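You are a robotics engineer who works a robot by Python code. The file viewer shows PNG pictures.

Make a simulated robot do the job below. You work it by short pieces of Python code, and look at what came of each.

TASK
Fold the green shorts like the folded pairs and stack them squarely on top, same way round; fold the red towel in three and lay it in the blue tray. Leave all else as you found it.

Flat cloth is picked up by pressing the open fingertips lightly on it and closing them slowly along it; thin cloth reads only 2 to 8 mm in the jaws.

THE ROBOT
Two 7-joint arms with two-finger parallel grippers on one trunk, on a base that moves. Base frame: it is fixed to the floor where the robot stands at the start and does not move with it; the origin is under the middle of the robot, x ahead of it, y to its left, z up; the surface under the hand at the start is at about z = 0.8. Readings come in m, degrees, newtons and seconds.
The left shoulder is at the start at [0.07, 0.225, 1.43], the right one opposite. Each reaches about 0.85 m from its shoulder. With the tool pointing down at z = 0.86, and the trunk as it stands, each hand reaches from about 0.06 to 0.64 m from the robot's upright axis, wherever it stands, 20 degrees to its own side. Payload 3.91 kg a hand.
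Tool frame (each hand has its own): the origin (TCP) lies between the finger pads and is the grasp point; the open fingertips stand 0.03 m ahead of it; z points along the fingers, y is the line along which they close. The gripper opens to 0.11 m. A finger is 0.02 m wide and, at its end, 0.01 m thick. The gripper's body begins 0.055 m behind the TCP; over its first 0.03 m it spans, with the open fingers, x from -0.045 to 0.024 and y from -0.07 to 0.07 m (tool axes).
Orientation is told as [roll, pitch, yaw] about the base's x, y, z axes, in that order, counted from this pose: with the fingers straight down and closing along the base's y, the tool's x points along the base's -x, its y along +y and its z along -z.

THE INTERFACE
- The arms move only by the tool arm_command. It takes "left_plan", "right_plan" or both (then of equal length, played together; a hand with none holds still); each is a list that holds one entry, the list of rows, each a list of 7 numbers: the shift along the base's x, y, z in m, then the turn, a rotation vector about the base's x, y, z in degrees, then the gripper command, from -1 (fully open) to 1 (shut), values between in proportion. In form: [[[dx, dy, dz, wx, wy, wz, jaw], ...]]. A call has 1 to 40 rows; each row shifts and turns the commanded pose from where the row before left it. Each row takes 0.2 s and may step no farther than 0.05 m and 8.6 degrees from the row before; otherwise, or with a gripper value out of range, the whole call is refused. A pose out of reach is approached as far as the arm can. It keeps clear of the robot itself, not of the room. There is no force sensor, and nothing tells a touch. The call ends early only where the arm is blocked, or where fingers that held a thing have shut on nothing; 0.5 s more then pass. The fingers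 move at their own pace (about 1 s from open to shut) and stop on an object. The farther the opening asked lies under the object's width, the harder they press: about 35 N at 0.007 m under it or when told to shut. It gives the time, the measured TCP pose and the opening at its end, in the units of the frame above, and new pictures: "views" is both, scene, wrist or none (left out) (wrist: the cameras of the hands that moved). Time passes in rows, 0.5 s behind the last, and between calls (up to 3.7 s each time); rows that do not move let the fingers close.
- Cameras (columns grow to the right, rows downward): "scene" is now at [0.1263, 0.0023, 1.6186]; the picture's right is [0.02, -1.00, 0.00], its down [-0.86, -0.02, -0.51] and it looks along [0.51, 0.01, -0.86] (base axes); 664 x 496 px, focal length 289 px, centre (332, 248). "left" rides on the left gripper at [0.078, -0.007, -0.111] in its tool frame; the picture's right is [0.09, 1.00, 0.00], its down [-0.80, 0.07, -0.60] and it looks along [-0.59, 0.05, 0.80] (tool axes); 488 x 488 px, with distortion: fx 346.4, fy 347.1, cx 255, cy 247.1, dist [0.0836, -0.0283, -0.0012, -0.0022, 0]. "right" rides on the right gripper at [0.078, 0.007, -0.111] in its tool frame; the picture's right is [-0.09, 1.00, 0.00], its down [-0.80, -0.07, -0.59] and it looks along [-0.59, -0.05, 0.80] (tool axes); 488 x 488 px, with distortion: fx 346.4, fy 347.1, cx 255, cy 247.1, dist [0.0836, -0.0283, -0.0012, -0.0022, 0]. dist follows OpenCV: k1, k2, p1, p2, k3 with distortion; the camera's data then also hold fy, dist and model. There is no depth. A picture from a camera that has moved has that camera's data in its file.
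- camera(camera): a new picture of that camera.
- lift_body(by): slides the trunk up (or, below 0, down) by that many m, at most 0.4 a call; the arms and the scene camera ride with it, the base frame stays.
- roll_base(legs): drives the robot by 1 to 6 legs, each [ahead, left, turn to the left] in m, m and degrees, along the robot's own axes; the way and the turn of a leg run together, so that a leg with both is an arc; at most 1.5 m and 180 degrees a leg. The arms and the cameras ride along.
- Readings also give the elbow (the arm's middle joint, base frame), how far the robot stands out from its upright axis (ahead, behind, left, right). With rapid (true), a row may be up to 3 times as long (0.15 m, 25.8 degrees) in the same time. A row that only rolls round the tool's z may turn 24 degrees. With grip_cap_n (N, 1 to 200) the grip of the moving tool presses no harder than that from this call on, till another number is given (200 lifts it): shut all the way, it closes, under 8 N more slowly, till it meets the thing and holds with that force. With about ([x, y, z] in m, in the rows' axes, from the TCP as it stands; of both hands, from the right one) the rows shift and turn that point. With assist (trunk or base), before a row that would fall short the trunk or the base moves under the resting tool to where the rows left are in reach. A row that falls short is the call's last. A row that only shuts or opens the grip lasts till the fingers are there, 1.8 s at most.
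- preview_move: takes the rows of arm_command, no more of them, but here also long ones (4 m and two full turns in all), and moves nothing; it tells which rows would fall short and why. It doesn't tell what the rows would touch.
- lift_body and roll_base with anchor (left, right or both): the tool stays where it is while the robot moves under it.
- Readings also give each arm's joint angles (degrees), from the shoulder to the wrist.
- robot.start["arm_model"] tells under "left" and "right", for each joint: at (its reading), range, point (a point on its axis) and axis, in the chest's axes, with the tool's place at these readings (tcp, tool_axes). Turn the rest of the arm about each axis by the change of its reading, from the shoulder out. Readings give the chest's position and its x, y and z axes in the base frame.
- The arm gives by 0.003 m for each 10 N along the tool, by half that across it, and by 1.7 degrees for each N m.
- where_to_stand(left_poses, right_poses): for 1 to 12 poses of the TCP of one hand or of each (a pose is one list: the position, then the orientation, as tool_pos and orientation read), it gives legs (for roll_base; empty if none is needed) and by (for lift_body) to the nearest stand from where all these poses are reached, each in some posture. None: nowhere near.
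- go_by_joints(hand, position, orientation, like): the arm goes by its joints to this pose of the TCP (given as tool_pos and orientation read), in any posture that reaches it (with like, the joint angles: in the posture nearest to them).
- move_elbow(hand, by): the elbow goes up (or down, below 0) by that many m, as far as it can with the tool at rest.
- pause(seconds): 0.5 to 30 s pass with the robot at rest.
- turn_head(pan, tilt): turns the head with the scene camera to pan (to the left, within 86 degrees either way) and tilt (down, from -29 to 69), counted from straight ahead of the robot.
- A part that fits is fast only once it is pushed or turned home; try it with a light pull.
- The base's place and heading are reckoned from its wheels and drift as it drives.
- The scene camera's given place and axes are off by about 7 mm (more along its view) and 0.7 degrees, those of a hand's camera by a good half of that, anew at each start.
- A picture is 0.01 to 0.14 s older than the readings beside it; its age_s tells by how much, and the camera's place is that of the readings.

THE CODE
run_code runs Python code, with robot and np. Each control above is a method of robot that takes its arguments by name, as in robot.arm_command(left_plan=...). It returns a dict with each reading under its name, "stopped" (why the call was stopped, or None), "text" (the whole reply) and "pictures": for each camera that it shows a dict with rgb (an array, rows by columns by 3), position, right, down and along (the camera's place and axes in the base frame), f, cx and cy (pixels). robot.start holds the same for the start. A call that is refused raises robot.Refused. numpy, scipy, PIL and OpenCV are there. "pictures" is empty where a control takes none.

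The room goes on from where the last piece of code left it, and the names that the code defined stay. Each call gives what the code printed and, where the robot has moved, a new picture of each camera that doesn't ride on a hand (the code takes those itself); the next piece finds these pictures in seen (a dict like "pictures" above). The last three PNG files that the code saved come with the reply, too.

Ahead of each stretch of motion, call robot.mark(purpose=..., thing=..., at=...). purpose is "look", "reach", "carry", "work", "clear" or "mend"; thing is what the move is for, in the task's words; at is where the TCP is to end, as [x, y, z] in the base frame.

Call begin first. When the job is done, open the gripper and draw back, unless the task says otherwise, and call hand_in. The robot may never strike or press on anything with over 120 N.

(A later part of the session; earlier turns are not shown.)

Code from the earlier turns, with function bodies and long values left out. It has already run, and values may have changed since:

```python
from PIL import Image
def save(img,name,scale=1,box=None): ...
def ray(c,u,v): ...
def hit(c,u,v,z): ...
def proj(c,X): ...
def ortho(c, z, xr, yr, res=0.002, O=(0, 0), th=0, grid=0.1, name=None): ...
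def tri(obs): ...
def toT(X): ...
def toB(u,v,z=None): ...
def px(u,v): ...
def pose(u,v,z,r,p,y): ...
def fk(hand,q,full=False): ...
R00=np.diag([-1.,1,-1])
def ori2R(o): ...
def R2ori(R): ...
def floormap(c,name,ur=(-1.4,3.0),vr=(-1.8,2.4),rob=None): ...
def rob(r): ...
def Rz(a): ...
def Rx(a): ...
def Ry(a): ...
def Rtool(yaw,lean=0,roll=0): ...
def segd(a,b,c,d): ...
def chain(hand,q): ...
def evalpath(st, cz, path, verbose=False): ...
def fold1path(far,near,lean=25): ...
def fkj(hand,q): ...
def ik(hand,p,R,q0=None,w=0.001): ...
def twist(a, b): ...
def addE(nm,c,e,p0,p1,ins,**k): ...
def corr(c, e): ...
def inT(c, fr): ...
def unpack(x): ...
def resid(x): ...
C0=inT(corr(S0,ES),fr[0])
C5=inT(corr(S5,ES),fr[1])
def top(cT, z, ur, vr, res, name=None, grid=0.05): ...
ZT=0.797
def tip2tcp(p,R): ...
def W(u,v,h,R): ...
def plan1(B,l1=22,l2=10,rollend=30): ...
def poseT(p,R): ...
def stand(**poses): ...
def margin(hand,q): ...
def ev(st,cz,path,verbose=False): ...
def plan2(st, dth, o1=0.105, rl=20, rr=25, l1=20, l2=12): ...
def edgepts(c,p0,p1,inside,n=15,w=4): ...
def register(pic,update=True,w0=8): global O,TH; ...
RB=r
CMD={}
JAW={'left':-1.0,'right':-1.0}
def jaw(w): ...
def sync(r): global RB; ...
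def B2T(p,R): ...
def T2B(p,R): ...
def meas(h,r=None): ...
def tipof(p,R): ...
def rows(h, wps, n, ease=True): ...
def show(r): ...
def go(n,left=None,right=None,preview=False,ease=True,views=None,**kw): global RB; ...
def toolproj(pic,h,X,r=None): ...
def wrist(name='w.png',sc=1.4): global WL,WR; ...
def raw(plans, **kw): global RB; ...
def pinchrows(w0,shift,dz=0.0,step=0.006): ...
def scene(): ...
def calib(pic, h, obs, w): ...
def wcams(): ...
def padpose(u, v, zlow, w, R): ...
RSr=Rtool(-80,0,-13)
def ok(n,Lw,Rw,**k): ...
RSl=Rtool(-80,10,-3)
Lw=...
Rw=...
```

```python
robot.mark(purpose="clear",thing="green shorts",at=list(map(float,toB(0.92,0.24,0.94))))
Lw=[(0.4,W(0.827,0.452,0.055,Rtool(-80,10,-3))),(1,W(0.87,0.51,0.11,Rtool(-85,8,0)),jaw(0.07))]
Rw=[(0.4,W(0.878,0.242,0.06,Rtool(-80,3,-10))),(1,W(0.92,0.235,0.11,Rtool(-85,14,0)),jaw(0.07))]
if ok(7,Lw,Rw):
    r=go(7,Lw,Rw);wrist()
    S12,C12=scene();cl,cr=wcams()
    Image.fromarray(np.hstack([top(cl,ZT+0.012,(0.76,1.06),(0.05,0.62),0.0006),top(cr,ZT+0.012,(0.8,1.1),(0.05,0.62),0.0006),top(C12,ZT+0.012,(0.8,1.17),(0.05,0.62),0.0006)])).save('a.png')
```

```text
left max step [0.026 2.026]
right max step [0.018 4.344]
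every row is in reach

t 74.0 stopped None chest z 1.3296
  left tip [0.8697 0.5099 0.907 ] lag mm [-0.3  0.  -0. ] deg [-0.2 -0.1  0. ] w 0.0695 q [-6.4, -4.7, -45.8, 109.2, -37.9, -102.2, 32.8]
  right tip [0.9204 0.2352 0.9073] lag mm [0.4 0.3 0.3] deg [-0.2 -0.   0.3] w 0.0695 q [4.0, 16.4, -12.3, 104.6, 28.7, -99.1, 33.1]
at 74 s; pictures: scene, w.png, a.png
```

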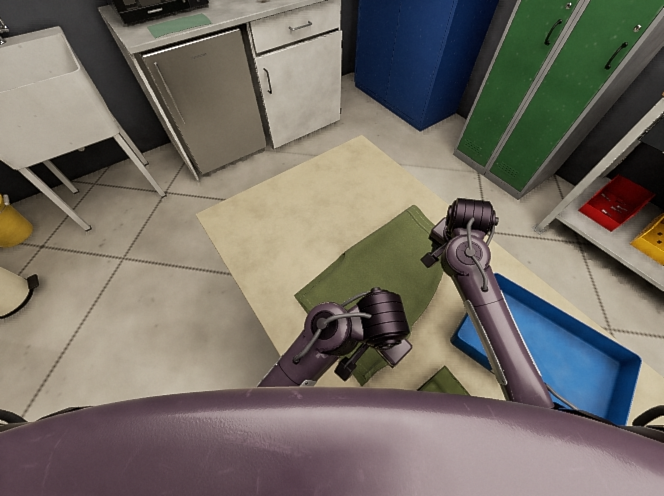

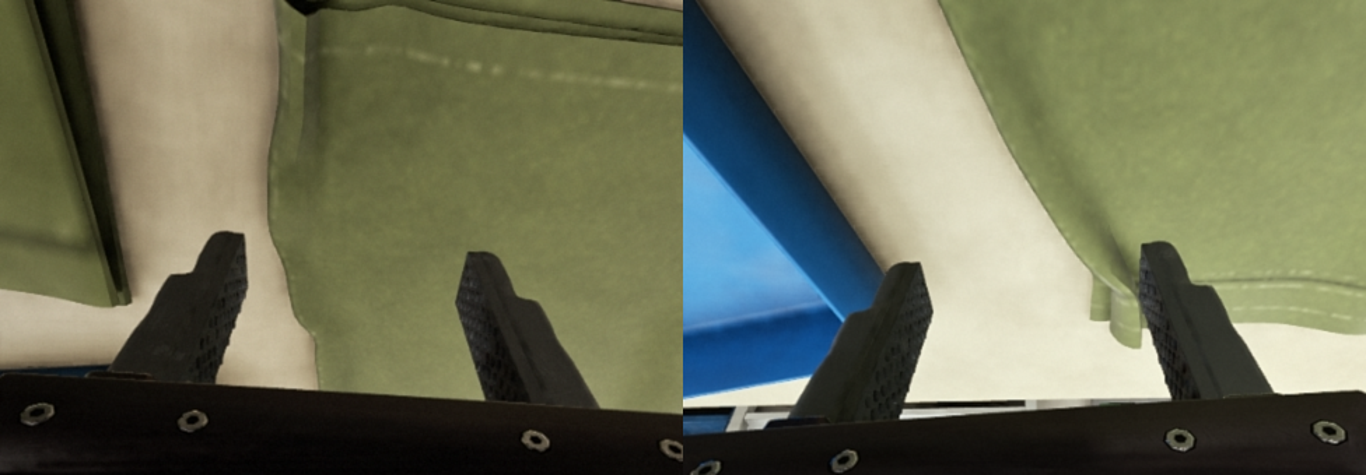

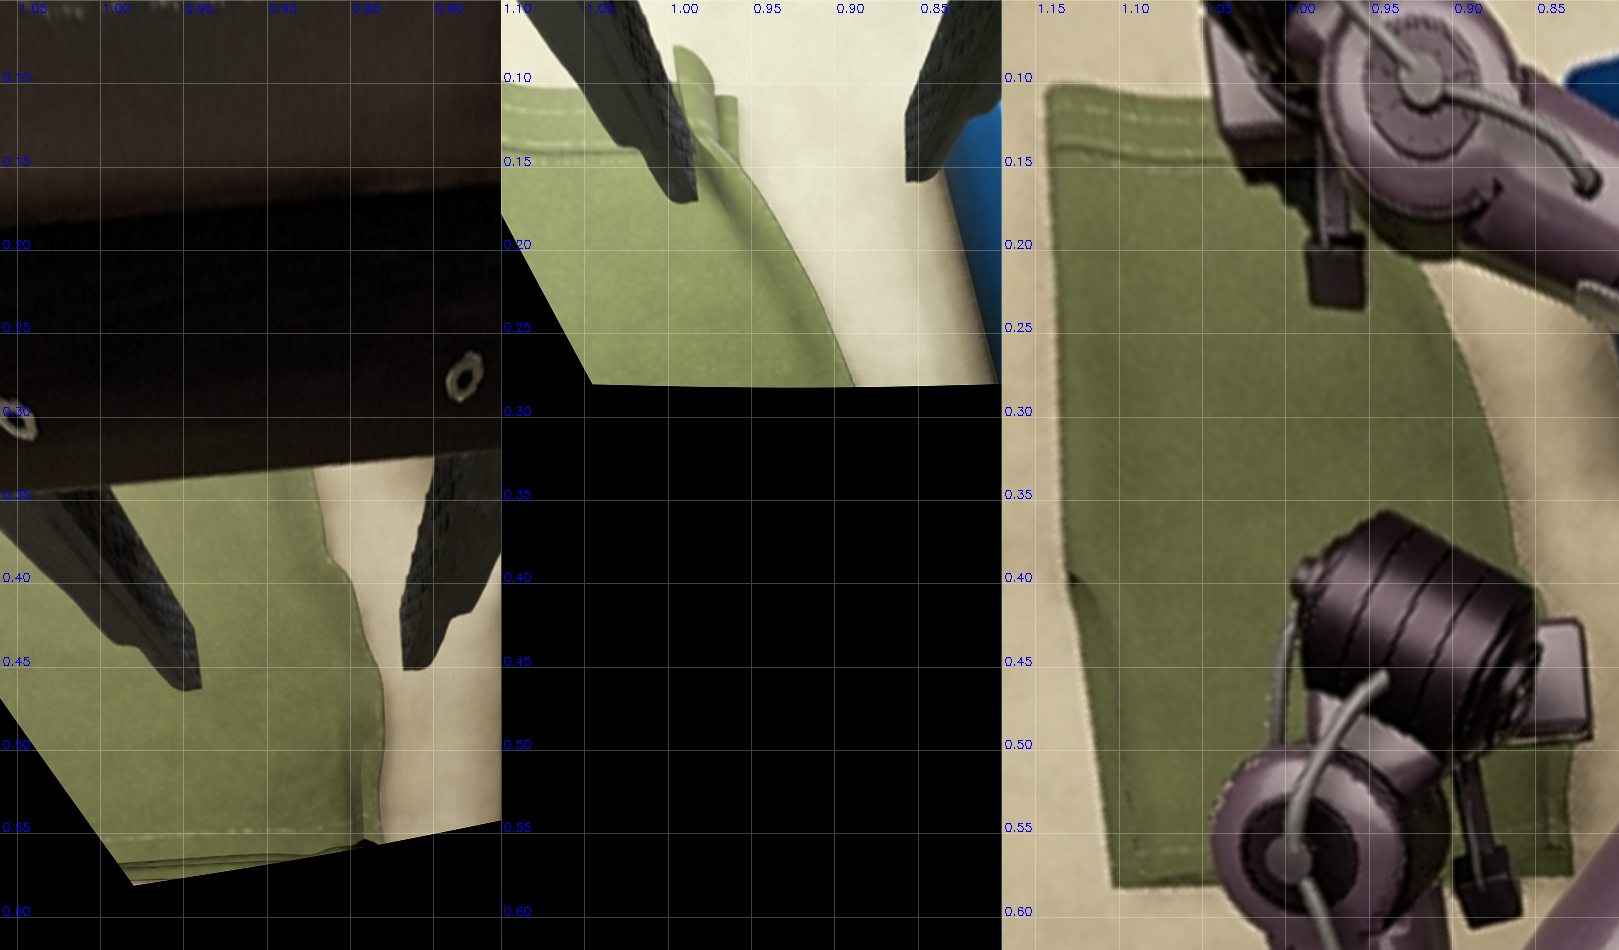

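```python
robot.mark(purpose="mend",thing="green shorts",at=list(map(float,toB(0.92,0.125,0.85))))
RSr=Rtool(-88,8,-13)
Rw=[(0.25,padpose(1.018,0.14,0.86,0.075,RSr),jaw(0.075)),(0.45,padpose(1.018,0.124,0.812,0.075,RSr),jaw(0.075)),(0.75,padpose(0.972,0.123,0.813,0.052,RSr),jaw(0.052)),(1,padpose(0.938,0.122,0.815,0.034,RSr),jaw(0.034))]
if ok(16,None,Rw,ease=False):
    r=go(16,None,Rw,ease=False);wrist()
```

```text
right max step [0.043 5.535]
every row is in reach

t 77.7 stopped None chest z 1.3296
  left tip [0.8697 0.5098 0.9071] lag mm [-0.4 -0.1  0.1] deg [-0.2 -0.1  0. ] w 0.0695 q [-6.4, -4.7, -45.9, 109.3, -37.9, -102.2, 32.9]
  right tip [0.9217 0.1214 0.822 ] lag mm [ 0.2 -0.   0.4] deg [-0. -0. -0.] w 0.0339 q [26.7, 13.0, -6.5, 59.4, 19.8, -90.4, 30.5]
at 78 s; pictures: scene, w.png
```

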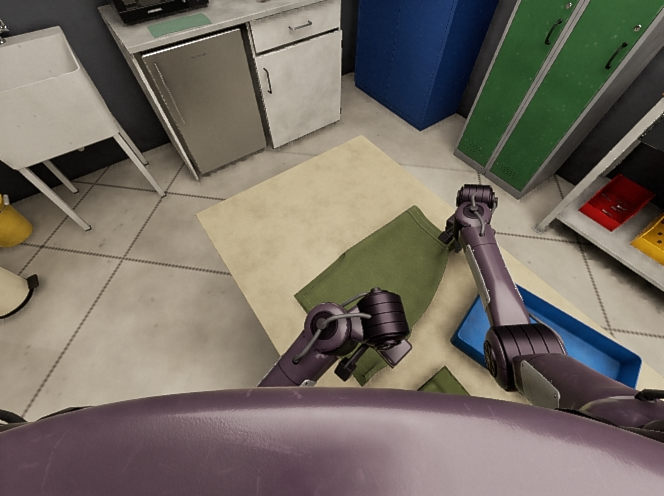

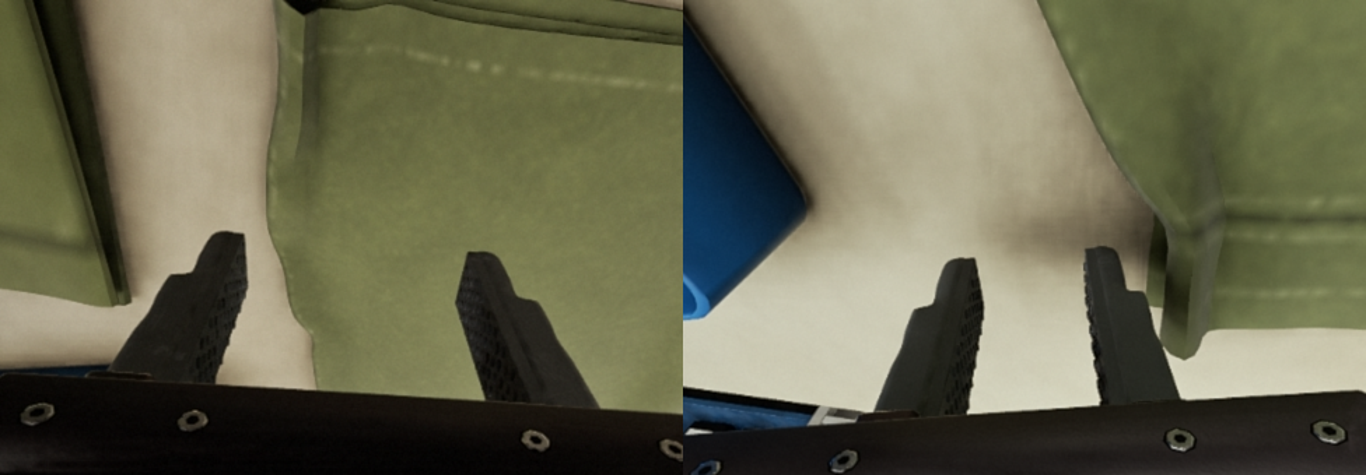

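```python
save(np.hstack([WL['rgb'][0:270,150:400],WR['rgb'][20:290,238:488]]),'a.png',3)
top(C5,0.825,(0.4,0.8),(0.35,0.72),0.0004,'b.png')
top(C0,0.825,(0.4,0.8),(0.35,0.72),0.0004,'c.png');
```

```text
at 78 s; pictures: a.png, b.png, c.png
```

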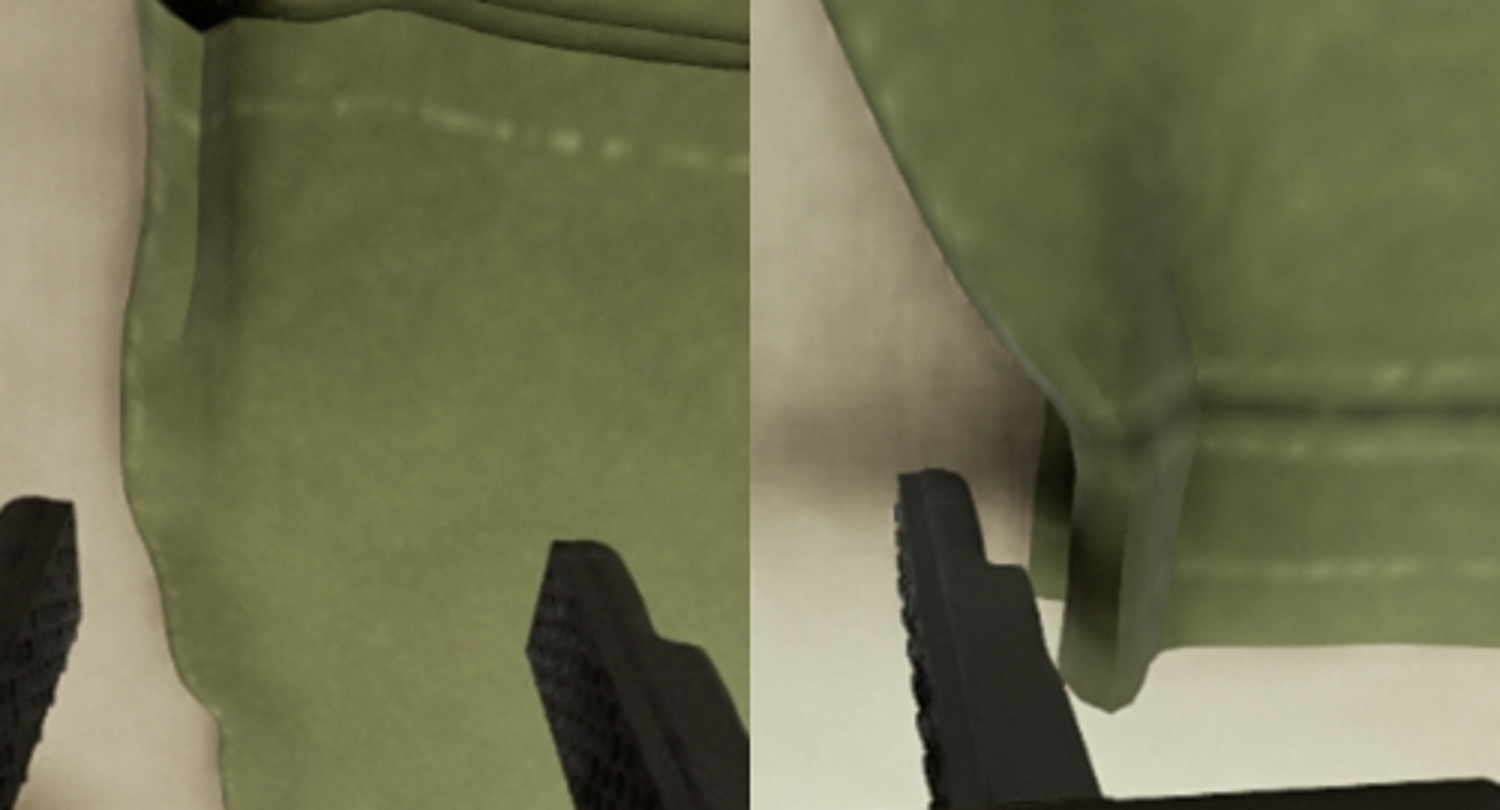

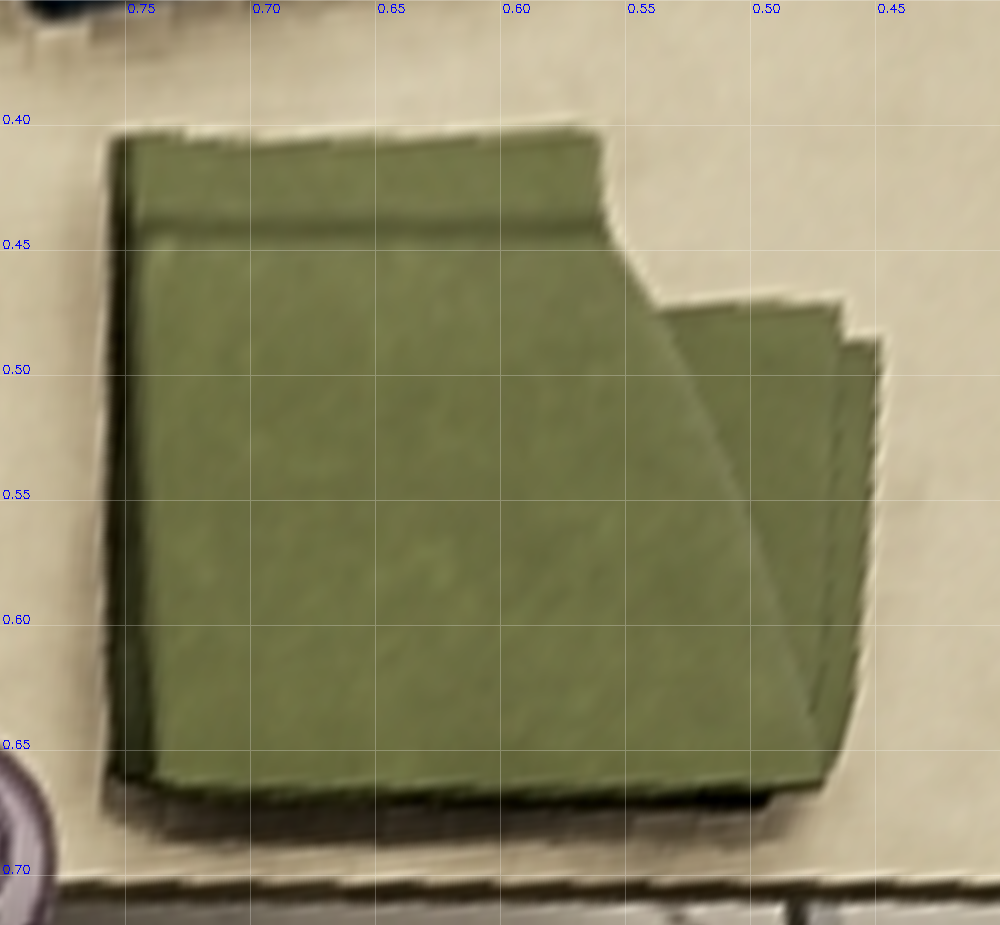

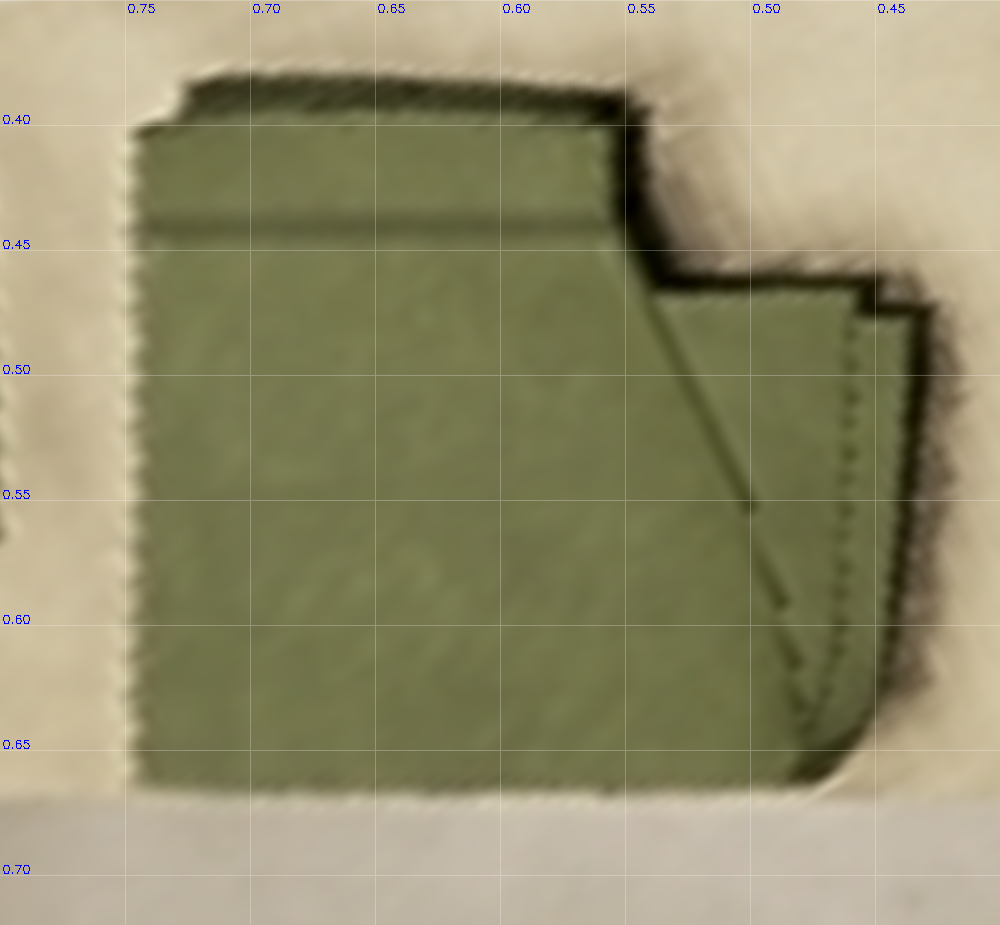

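```python
def RA(h,lean=0,yaw=0): return Rz(-90+yaw)@Ry(-lean)@Rz(-90 if h=='left' else 90)@R00
def both(ul,ur,v,z,lean): return {'left':W(ul,v,z-ZT,RA('left',lean)),'right':W(ur,v,z-ZT,RA('right',lean))}
print(ev((1.0,0.98,-90),1.33,[both(1.095,0.9,0.375,0.9,0),both(1.095,0.9,0.375,0.805,0),both(1.095,0.9,0.375,0.98,22)],True))
for vb,cz in((1.0,1.43),(1.04,1.43),(1.08,1.43),(1.04,1.38)):
    print(vb,cz,ev((0.612,vb,-90),cz,[both(0.709,0.514,0.38,1.06,22),both(0.709,0.514,0.5,0.96,35),both(0.709,0.514,0.635,0.845,58)],True))
```

```text
left [1.095 0.375 0.93 ] rel [ 0.6   0.09 -0.4 ] [ 37.  -8.  -6.  58. -24. -96. -56.] 0.0 elbow [0.26 0.18 1.11]
right [0.9   0.375 0.93 ] rel [ 0.6 -0.1 -0.4] [ 38.  -7.  -4.  56. -34. -96. -48.] 0.0 elbow [ 0.27 -0.19  1.11]
   clear 0.195
left [1.095 0.375 0.835] rel [ 0.6   0.09 -0.5 ] [ 40.  -6. -12.  39. -18. -78. -59.] 0.0 elbow [0.27 0.19 1.11]
right [0.9   0.375 0.835] rel [ 0.6 -0.1 -0.5] [ 41.  -4. -13.  38. -25. -77. -52.] 0.0 elbow [ 0.28 -0.2   1.12]
   clear 0.195
left [1.095 0.386 1.008] rel [ 0.59  0.09 -0.32] [ 24.  -1. -15.  89. -20. -92. -55.] 0.0 elbow [0.21 0.21 1.07]
right [0.9   0.386 1.008] rel [ 0.59 -0.1  -0.32] [ 25.  -2. -13.  89. -29. -92. -48.] 0.0 elbow [ 0.21 -0.21  1.07]
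   clear 0.195
[0.0, 0.195, 15.35, 37.62, 0.523]
left [0.709 0.391 1.088] rel [ 0.61  0.1  -0.34] [ 26.  -0. -15.  83. -26. -88. -49.] 0.0 elbow [0.22 0.22 1.17]
right [0.514 0.391 1.088] rel [ 0.61 -0.1  -0.34] [ 28.   0. -14.  82. -38. -87. -38.] 0.0 elbow [ 0.23 -0.22  1.18]
   clear 0.195
left [0.709 0.517 0.985] rel [ 0.48  0.1  -0.45] [ 10.  29. -48. 104.   3. -66. -39.] 0.0 elbow [0.13 0.36 1.17]
right [0.514 0.517 0.985] rel [ 0.48 -0.1  -0.45] [ 13.  31. -51. 104.  -2. -66. -31.] 0.0 elbow [ 0.14 -0.37  1.18]
   clear 0.195
left [0.709 0.66  0.861] rel [ 0.34  0.1  -0.57] [ -9.  24. -69.  83.  57. -18. -58.] 0.0 elbow [0.03 0.33 1.15]
right [0.514 0.66  0.861] rel [ 0.34 -0.1  -0.57] [ -6.  25. -73.  83.  59. -20. -56.] 0.0 elbow [ 0.04 -0.33  1.15]
   clear 0.195
1.0 1.43 [0.0, 0.195, 22.805, 81.749, 0.178]
left [0.709 0.391 1.088] rel [ 0.65  0.1  -0.34] [ 34.  -1. -15.  72. -24. -84. -51.] 0.0 elbow [0.25 0.22 1.19]
right [0.514 0.391 1.088] rel [ 0.65 -0.1  -0.34] [ 36.   1. -15.  70. -37. -82. -39.] 0.0 elbow [ 0.26 -0.22  1.2 ]
   clear 0.195
left [0.709 0.517 0.985] rel [ 0.52  0.1  -0.45] [ 11.  22. -42.  97.   1. -65. -44.] 0.0 elbow [0.14 0.33 1.16]
right [0.514 0.517 0.985] rel [ 0.52 -0.1  -0.45] [ 16.  26. -46.  97.  -7. -64. -32.] 0.0 elbow [ 0.15 -0.35  1.17]
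   clear 0.195
left [0.709 0.66  0.861] rel [ 0.38  0.1  -0.57] [ -7.  21. -63.  81.  51. -18. -60.] 0.0 elbow [0.04 0.32 1.15]
right [0.514 0.66  0.861] rel [ 0.38 -0.1  -0.57] [ -3.  23. -69.  81.  54. -21. -56.] 0.0 elbow [ 0.06 -0.33  1.15]
   clear 0.195
1.04 1.43 [0.0, 0.195, 22.307, 70.43, 0.218]
left [0.709 0.391 1.088] rel [ 0.69  0.1  -0.34] [ 42.  -2. -16.  59. -21. -79. -54.] 0.0 elbow [0.28 0.21 1.22]
right [0.514 0.391 1.088] rel [ 0.69 -0.1  -0.34] [ 44.   0. -18.  57. -33. -77. -42.] 0.0 elbow [ 0.29 -0.22  1.23]
   clear 0.195
left [0.709 0.517 0.985] rel [ 0.56  0.1  -0.45] [ 17.  20. -40.  89.  -6. -63. -41.] 0.0 elbow [0.17 0.31 1.16]
right [0.514 0.517 0.985] rel [ 0.56 -0.1  -0.45] [ 21.  23. -45.  89. -13. -62. -29.] 0.0 elbow [ 0.18 -0.33  1.17]
   clear 0.195
left [0.709 0.66  0.861] rel [ 0.42  0.1  -0.57] [ -2.  20. -62.  78.  47. -20. -57.] 0.0 elbow [0.06 0.31 1.14]
right [0.514 0.66  0.861] rel [ 0.42 -0.1  -0.57] [  2.  22. -70.  78.  50. -24. -52.] 0.0 elbow [ 0.08 -0.32  1.15]
   clear 0.195
1.08 1.43 [0.0, 0.195, 21.314, 57.288, 0.258]
left [0.709 0.391 1.088] rel [ 0.65  0.1  -0.29] [ 36.  -3. -12.  76. -26. -91. -52.] 0.0 elbow [0.26 0.2  1.15]
right [0.514 0.391 1.088] rel [ 0.65 -0.1  -0.29] [ 37.  -3. -10.  75. -37. -91. -42.] 0.0 elbow [ 0.26 -0.21  1.16]
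   clear 0.195
left [0.709 0.517 0.985] rel [ 0.52  0.1  -0.4 ] [ 12.  23. -38. 104.  -8. -72. -40.] 0.0 elbow [0.14 0.33 1.11]
right [0.514 0.517 0.985] rel [ 0.52 -0.1  -0.4 ] [ 14.  25. -39. 103. -16. -71. -30.] 0.0 elbow [ 0.15 -0.34  1.12]
   clear 0.195
left [0.709 0.66  0.861] rel [ 0.38  0.1  -0.52] [ -4.  28. -70.  93.  57. -27. -62.] 0.0 elbow [0.06 0.35 1.11]
right [0.514 0.66  0.861] rel [ 0.38 -0.1  -0.52] [ -3.  28. -70.  93.  57. -27. -62.] 0.0 elbow [ 0.06 -0.35  1.11]
   clear 0.195
1.04 1.38 [0.0, 0.195, 19.565, 74.564, 0.218]
at 78 s; pictures: none, as the robot has not moved
```

```python
print(ev((0.612,1.03,-90),1.33,[both(0.709,0.514,0.39,1.08,30),both(0.709,0.514,0.5,0.96,38),both(0.709,0.514,0.635,0.845,58)]))
def carry(pose,st_then,st_now):
    # the pose now that becomes 'pose' when the base rolls from st_now to st_then
    R=Rz(st_now[2]-st_then[2]);return (R@(pose[0]-[st_then[0],st_then[1],0])+[st_now[0],st_now[1],0],R@pose[1])
robot.mark(purpose="reach",thing="green shorts",at=list(map(float,toB(0.9,0.373,0.835))))
st=rob(RB);ST2=(0.9975,0.98,-90);g=both(1.095,0.9,0.375,0.89,0)
pr,Rr=meas('right')
Lw=[(1,carry(g['left'],ST2,st),jaw(0.07))]
Rw=[(0.25,(pr+[-0.003,0.004,0.05],Rr)),(1,carry(g['right'],ST2,st),jaw(0.07))]
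if ok(22,Lw,Rw):
    r=go(22,Lw,Rw)
    if r['stopped'] is None:
        r=robot.roll_base(legs=[twist(st,ST2)]);sync(r);S13=r['pictures']['scene'];C13=register(S13);print(rob(r));show(r)
        wrist();cl,cr=wcams()
        Image.fromarray(np.hstack([top(cl,ZT+0.01,(0.95,1.2),(0.05,0.62),0.0006),top(cr,ZT+0.01,(0.8,1.05),(0.05,0.62),0.0006),top(C13,ZT+0.01,(0.8,1.17),(0.05,0.62),0.0006)])).save('a.png')
```

```text
[0.0, 0.195, 17.64, 90.782, 0.208]
left max step [0.022 2.44 ]
right max step [ 0.026 12.943]
left hand would fall short: row 1, 2, 3, 4, 5, 6, 7, 8, 9, 10, 11, 12, 13, 14, 15, 16, 17, 18, 19, 20, 21, 22 (row 1: the arm would meet the robot's body; short by 0.008 m and 1.0 degrees; another posture of the arm reaches the last pose; with assist the robot looks for a place from which the rows are in reach)
at 78 s; pictures: scene
```

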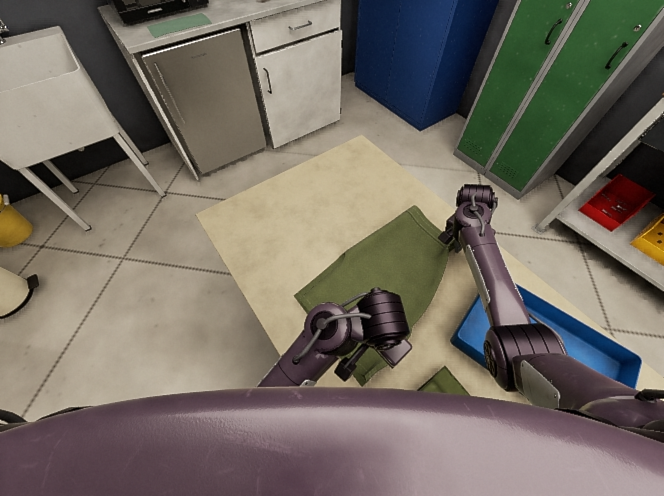

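```python
pl_,Rl=B2T(*CMD['left']);fw=Rz(st[2])[:,0];lf=Rz(st[2])[:,1]
gl=carry(g['left'],ST2,st)
for nm,d,Rm in(('left',0.06*lf,Rl),('fwd',0.06*fw,Rl),('down',np.array([0,0,-0.03])+0.04*lf,Rl),('lean',0.05*lf+0.03*fw,Rz(st[2])@Ry(-12)@Rz(-st[2])@Rl),('roll',0.05*lf+0.03*fw,Rz(st[2])@Rx(-12)@Rz(-st[2])@Rl)):
    print(nm);go(22,[(0.3,(pl_+d,Rm)),(1,gl,jaw(0.07))],None,preview=True)
print(robot.preview_move(left_plan=[[[0,0,0,0,0,0,JAW['left']]]])['text'])
print(RB['left_elbow'],RB['left_joint angles'])
```

```text
left
left max step [0.031 4.013]
left hand would fall short: row 3, 4, 5, 6, 7, 8, 9, 10, 11, 12, 13, 14, 15, 16, 17, 18, 19, 20, 21, 22 (row 3: the arm would meet the robot's body; short by 0.007 m and 0.0 degrees; another posture of the arm reaches the last pose; with assist the robot looks for a place from which the rows are in reach)
fwd
left max step [0.028 4.013]
left hand would fall short: row 3, 4, 5, 6, 7, 8, 9, 10, 11, 12, 13, 14, 15, 16, 17, 18, 19, 20, 21, 22 (row 3: the arm would meet the robot's body; short by 0.004 m and 0.0 degrees; another posture of the arm reaches the last pose; with assist the robot looks for a place from which the rows are in reach)
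down
left max step [0.032 4.013]
left hand would fall short: row 10, 11, 12, 13, 14, 15, 16, 17, 18, 19, 20, 21, 22 (row 10: the arm would meet the robot's body; short by 0.006 m and 1.0 degrees; another posture of the arm reaches the last pose; with assist the robot looks for a place from which the rows are in reach)
lean
left max step [0.028 4.29 ]
left hand would fall short: row 15 (row 15: the arm would meet the robot's body; short by 0.024 m and 3.0 degrees; another posture of the arm reaches the last pose; with assist the robot looks for a place from which the rows are in reach)
roll
left max step [0.028 4.426]
left hand would fall short: row 7 (row 7: the arm would meet the robot's body; short by 0.006 m and 0.0 degrees; another posture of the arm reaches the last pose; with assist the robot looks for a place from which the rows are in reach)
every row is in reach
[1.49, 0.272, 1.032] [-6.4, -4.7, -45.9, 109.3, -37.9, -102.2, 32.9]
at 78 s; pictures: scene
```

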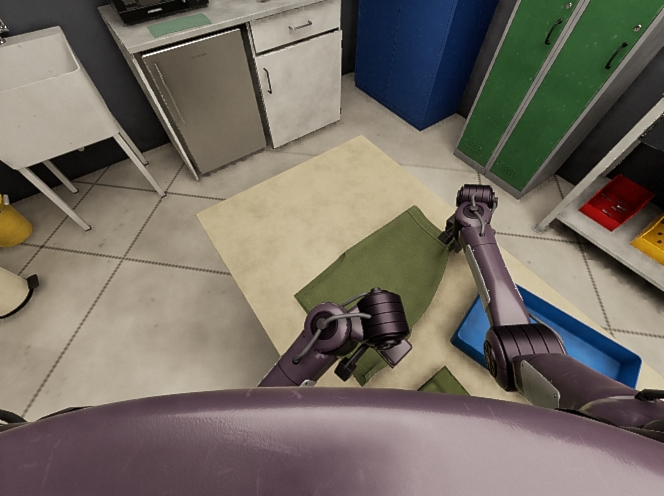

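```python
found=[]
for ro,le,dl,df,tt in((-16,0,0.06,0.04,0.3),(-12,8,0.06,0.03,0.3),(-16,8,0.08,0.03,0.3),(-12,14,0.1,0.03,0.35),(0,15,0.12,0.03,0.35),(-20,0,0.06,0.08,0.3),(-8,12,0.12,0.06,0.35)):
    Rm=Rz(st[2])@Rx(ro)@Ry(-le)@Rz(-st[2])@Rz(-15)@Rl
    w=[(tt,(pl_+dl*lf+df*fw,Rm)),(1,gl,jaw(0.07))]
    print(ro,le,dl,df)
    if ok(22,w,None): found.append(w)
print(len(found))
```

```text
-16 0 0.06 0.04
left max step [0.026 3.435]
left hand would fall short: row 5 (row 5: the arm would meet the robot's body; short by 0.005 m and 2.0 degrees; another posture of the arm reaches the last pose; with assist the robot looks for a place from which the rows are in reach)

-12 8 0.06 0.03
left max step [0.028 3.144]
left hand would fall short: row 10 (row 10: the arm would meet the robot's body; short by 0.017 m and 2.0 degrees; another posture of the arm reaches the last pose; with assist the robot looks for a place from which the rows are in reach)

-16 8 0.08 0.03
left max step [0.027 3.594]
left hand would fall short: row 8, 9, 10, 11, 12, 13, 14, 15, 16, 17, 18, 19, 20, 21, 22 (row 8: the arm would meet the robot's body; short by 0.003 m and 0.0 degrees; another posture of the arm reaches the last pose; with assist the robot looks for a place from which the rows are in reach)

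-12 14 0.1 0.03
left max step [0.028 3.396]
left hand would fall short: row 12, 13, 14, 15, 16, 17, 18, 19, 20, 21, 22 (row 12: the arm would meet the robot's body; short by 0.019 m and 2.0 degrees; another posture of the arm reaches the last pose; with assist the robot looks for a place from which the rows are in reach)

0 15 0.12 0.03
left max step [0.027 2.959]
left hand would fall short: row 14 (row 14: the arm would meet the robot's body; short by 0.013 m and 1.0 degrees; another posture of the arm reaches the last pose; with assist the robot looks for a place from which the rows are in reach)

-20 0 0.06 0.08
left max step [0.022 4.006]
left hand would fall short: row 4, 6, 7 (row 4: the arm would meet the robot's body; short by 0.007 m and 2.0 degrees; another posture of the arm reaches the last pose; with assist the robot looks for a place from which the rows are in reach)

-8 12 0.12 0.06
left max step [0.025 2.948]
left hand would fall short: row 10 (row 10: the arm would meet the robot's body; short by 0.004 m and 0.0 degrees; another posture of the arm reaches the last pose; with assist the robot looks for a place from which the rows are in reach)

0
at 78 s; pictures: scene
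```

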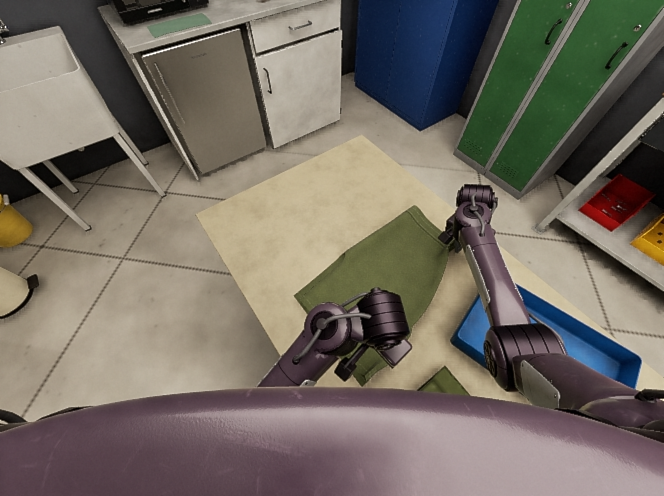

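```python
def likeq(h,pose,st,cz,q0):
    Rb=Rz(st[2]);q,e=ik(h,Rb.T@(pose[0]-[st[0],st[1],cz]),Rb.T@pose[1],q0);print('like',q.round(0),round(e,4));return list(map(float,q))
ql=likeq('left',gl,st,1.33,[42,15,-35,55,0,-90,-70])
Rw=[(0.15,(pr+[-0.003,0.004,0.04],Rz(10)@Rr)),(1,carry(g['right'],ST2,st),jaw(0.07))]
if ok(22,None,Rw,ease=False):
    pb=poseT(*gl)
    r=robot.go_by_joints(hand='left',position=pb[:3],orientation=pb[3:],like=ql);RB=r;CMD['left']=(np.array(r['left_tool_pos']),ori2R(r['left_orientation']));show(r)
    if ok(22,None,Rw,ease=False):
      r=go(22,None,Rw,ease=False)
      if r['stopped'] is None:
        r=robot.roll_base(legs=[twist(st,ST2)]);sync(r);S13=r['pictures']['scene'];C13=register(S13);print(rob(r));show(r)
        wrist();cl,cr=wcams()
        Image.fromarray(np.hstack([top(cl,ZT+0.01,(0.95,1.2),(0.05,0.62),0.0006),top(cr,ZT+0.01,(0.8,1.05),(0.05,0.62),0.0006),top(C13,ZT+0.01,(0.8,1.17),(0.05,0.62),0.0006)])).save('a.png')
```

```text
like [ 35.  -8. -11.  59.  -1. -95. -76.] 0.0
right max step [ 0.027 10.271]
every row is in reach

t 80.6 stopped None chest z 1.33
  left tip [1.2446 0.4815 0.8903] lag mm [0. 0. 0.] deg [0. 0. 0.] w 0.0695 q [33.1, -7.3, -10.3, 62.7, -4.2, -96.2, -73.2]
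  right tip [0.9219 0.1216 0.8217] lag mm [0.4 0.2 0.1] deg [-0. -0. -0.] w 0.0339 q [26.3, 13.1, -6.5, 60.0, 19.9, -90.4, 30.5]
right max step [ 0.027 10.271]
every row is in reach

right max step [ 0.027 10.271]
Traceback (most recent call last):
  File "code48", line 10, in <module>
    r=go(22,None,Rw,ease=False)
  File "code25", line 44, in go
    r=robot.arm_command(**pl,**kw);RB=r
Refused: row 18 steps farther than a row can; nothing moved
at 81 s; pictures: scene
```

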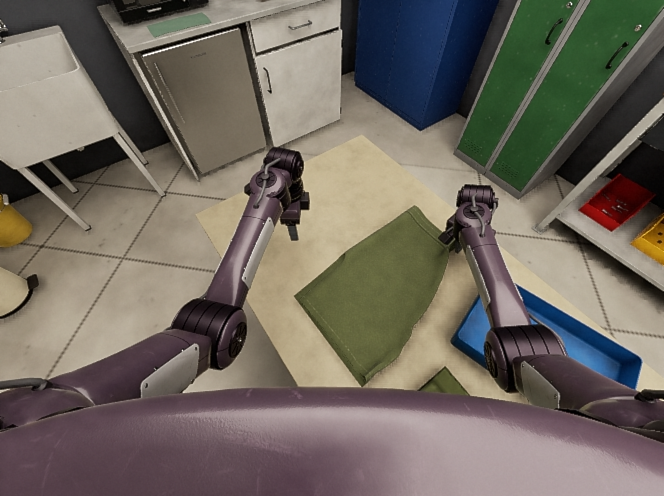

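```python
S12,C12=scene();top(C12,ZT+0.012,(0.75,1.2),(0.05,0.65),0.0006,'b.png')
Rw=[(0.15,(pr+[0.0,0.008,0.04],Rz(20)@Rr)),(1,carry(g['right'],ST2,st),jaw(0.07))]
if ok(21,None,Rw,ease=False):
    r=go(21,None,Rw,ease=False)
    if r['stopped'] is None:
        r=robot.roll_base(legs=[twist(st,ST2)]);sync(r);S13=r['pictures']['scene'];C13=register(S13);print(rob(r));show(r)
        wrist();cl,cr=wcams()
        Image.fromarray(np.hstack([top(cl,ZT+0.01,(0.95,1.2),(0.05,0.62),0.0006),top(cr,ZT+0.01,(0.8,1.05),(0.05,0.62),0.0006),top(C13,ZT+0.01,(0.8,1.17),(0.05,0.62),0.0006)])).save('a.png')
```

```text
right max step [0.027 7.272]
every row is in reach

t 85.8 stopped None chest z 1.33
  left tip [1.2453 0.4824 0.8894] lag mm [ 0.7  0.9 -0.9] deg [0. 0. 0.] w 0.0695 q [33.0, -7.3, -10.3, 62.7, -4.3, -96.2, -73.1]
  right tip [1.1312 0.3242 0.8893] lag mm [ 1.  -0.4 -0.7] deg [0.1 0.1 0. ] w 0.0697 q [36.3, -7.2, -4.7, 57.8, -34.5, -95.4, -47.6]
register: shift [0.0027 0.0002] turn -0.35 {'uL': (26, -0.0), 'u0': (3, -4.0), 'v0': (32, 0.3), 'vW': (25, -0.2)}
[  0.99120265   0.97339561 -89.15747305]
t 88.7 stopped None chest z 1.33
  left tip [1.0958 0.3711 0.8894] lag mm [0. 0. 0.] deg [0. 0. 0.] w 0.0695 q [33.1, -7.3, -10.3, 62.7, -4.3, -96.1, -73.1]
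  right tip [0.9011 0.3683 0.8895] lag mm [0. 0. 0.] deg [0. 0. 0.] w 0.0697 q [36.2, -7.3, -4.7, 58.0, -34.5, -95.5, -47.6]
at 89 s; pictures: scene, b.png, w.png, a.png
```

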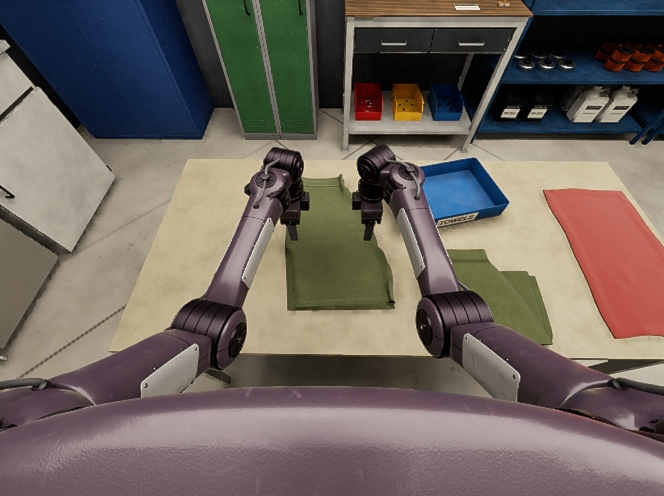

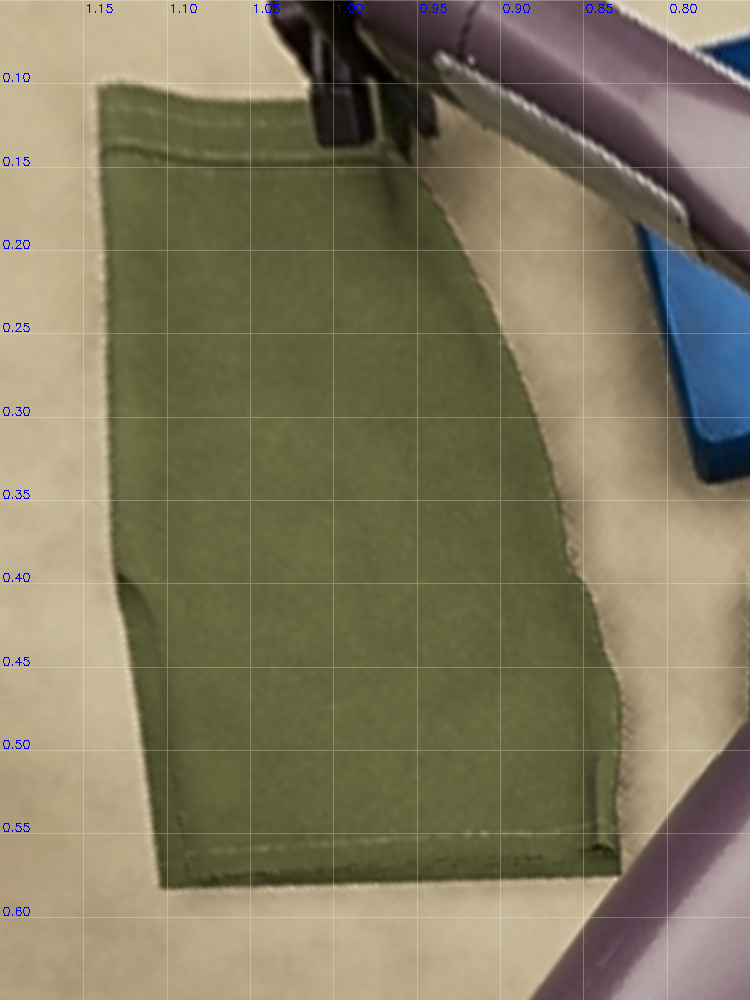

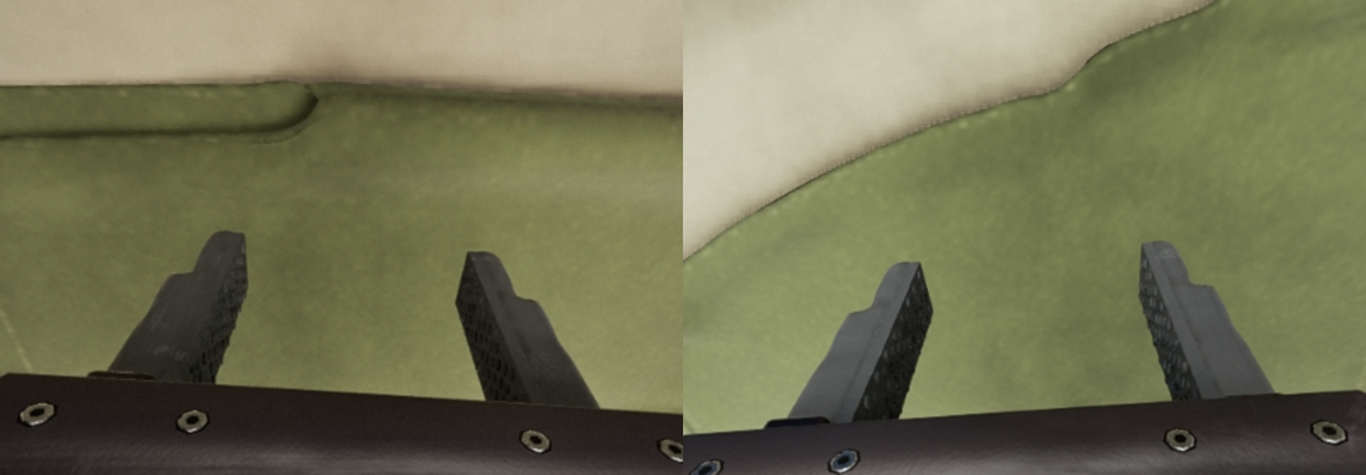

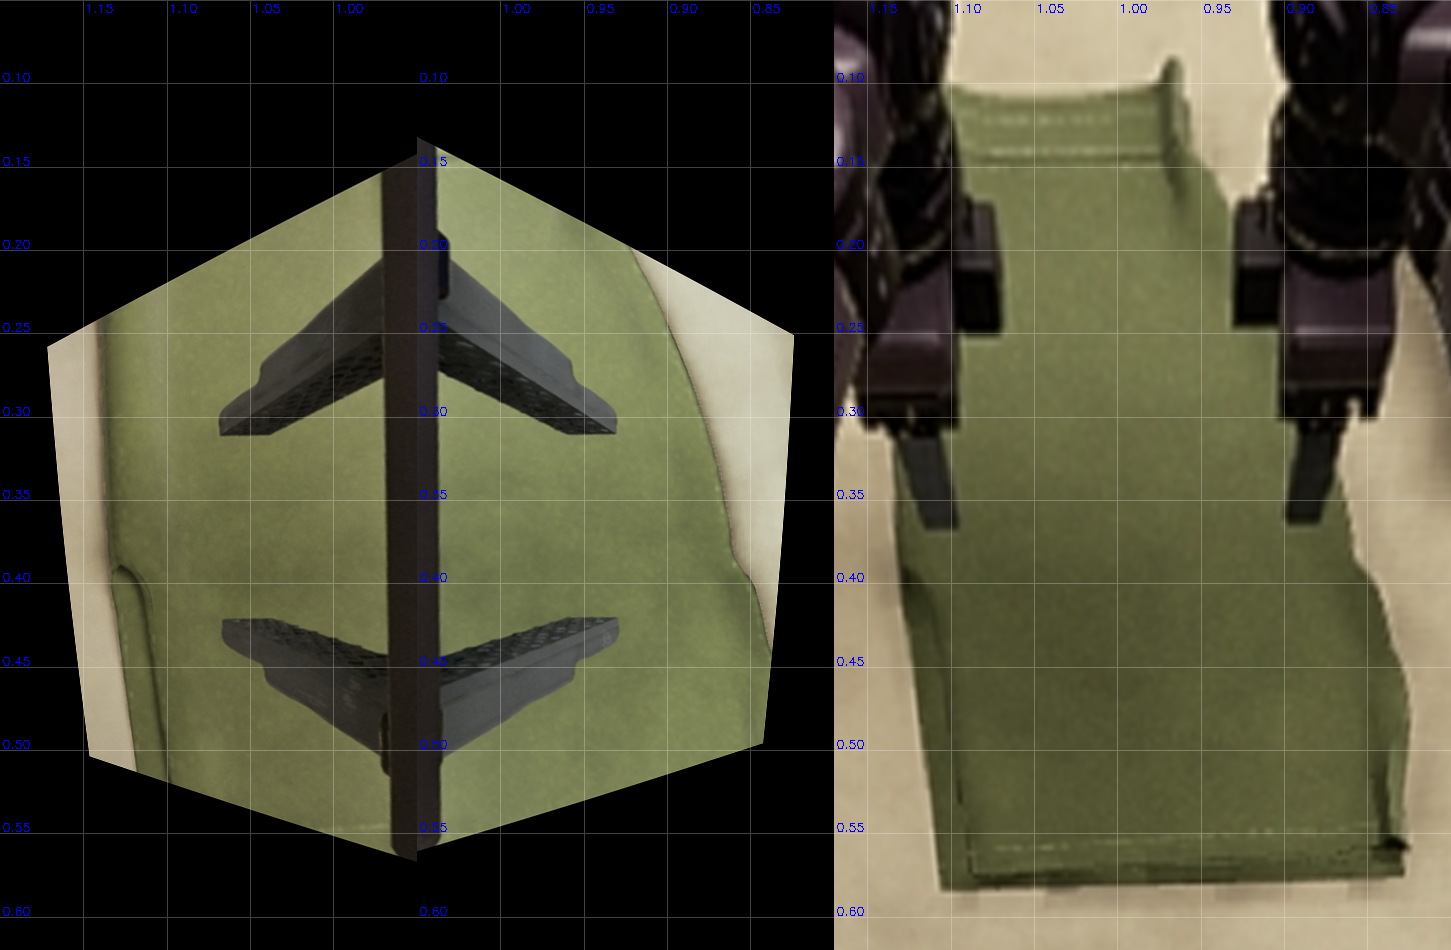

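```python
r=go(7,[(1,W(1.091,0.377,0.0055,RA('left',0,1.2)))],[(1,W(0.899,0.373,0.0055,RA('right',0,1.2)))])
wrist()
```

```text
t 90.5 stopped None chest z 1.3302
  left tip [1.0917 0.3769 0.8049] lag mm [0.7 0.  2.4] deg [-0.2 -0.   0. ] w 0.0695 q [33.8, -7.2, -11.8, 48.0, -4.0, -82.1, -71.6]
  right tip [0.8998 0.3733 0.8047] lag mm [0.9 0.5 2.2] deg [-0.3  0.1 -0.1] w 0.0697 q [37.4, -3.4, -13.5, 43.8, -29.5, -79.1, -48.5]
at 91 s; pictures: scene, w.png
```

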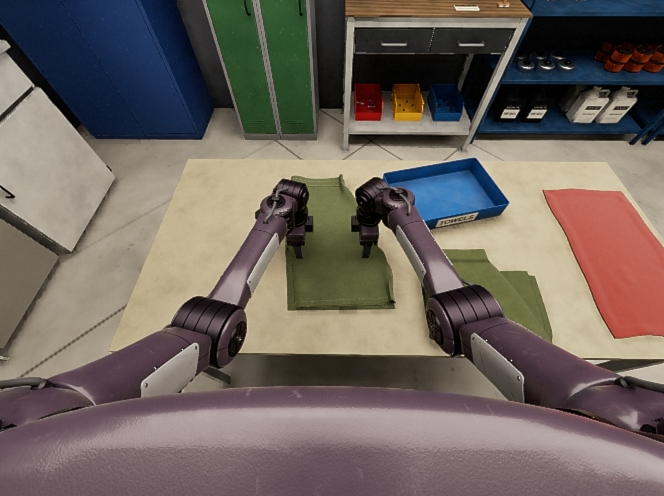

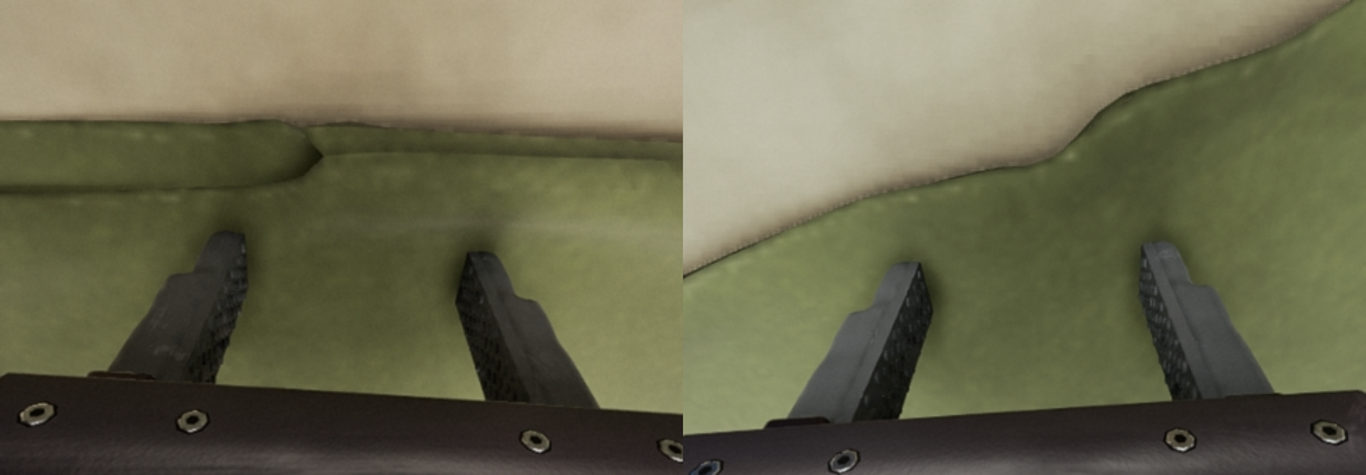

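```python
L=pinchrows(0.07,(0,0,0),-0.0005,step=0.0055)
r=raw({'left':L,'right':L})
wrist()
S14,C14=scene();save(S14['rgb'],'a.png',5,(250,160,430,325))
```

```text
t 97.9 stopped None chest z 1.33
  left tip [1.0908 0.3758 0.8051] lag mm [-0.1 -1.   3.1] deg [-0.4  0.2  0. ] w 0.0084 q [33.7, -7.2, -11.7, 48.3, -4.3, -81.9, -71.5]
  right tip [0.9002 0.372  0.8052] lag mm [ 1.3 -0.8  3.2] deg [-0.4  0.1 -0.1] w 0.0117 q [37.6, -3.5, -13.7, 43.6, -29.5, -79.0, -48.5]
at 99 s; pictures: scene, w.png, a.png
```

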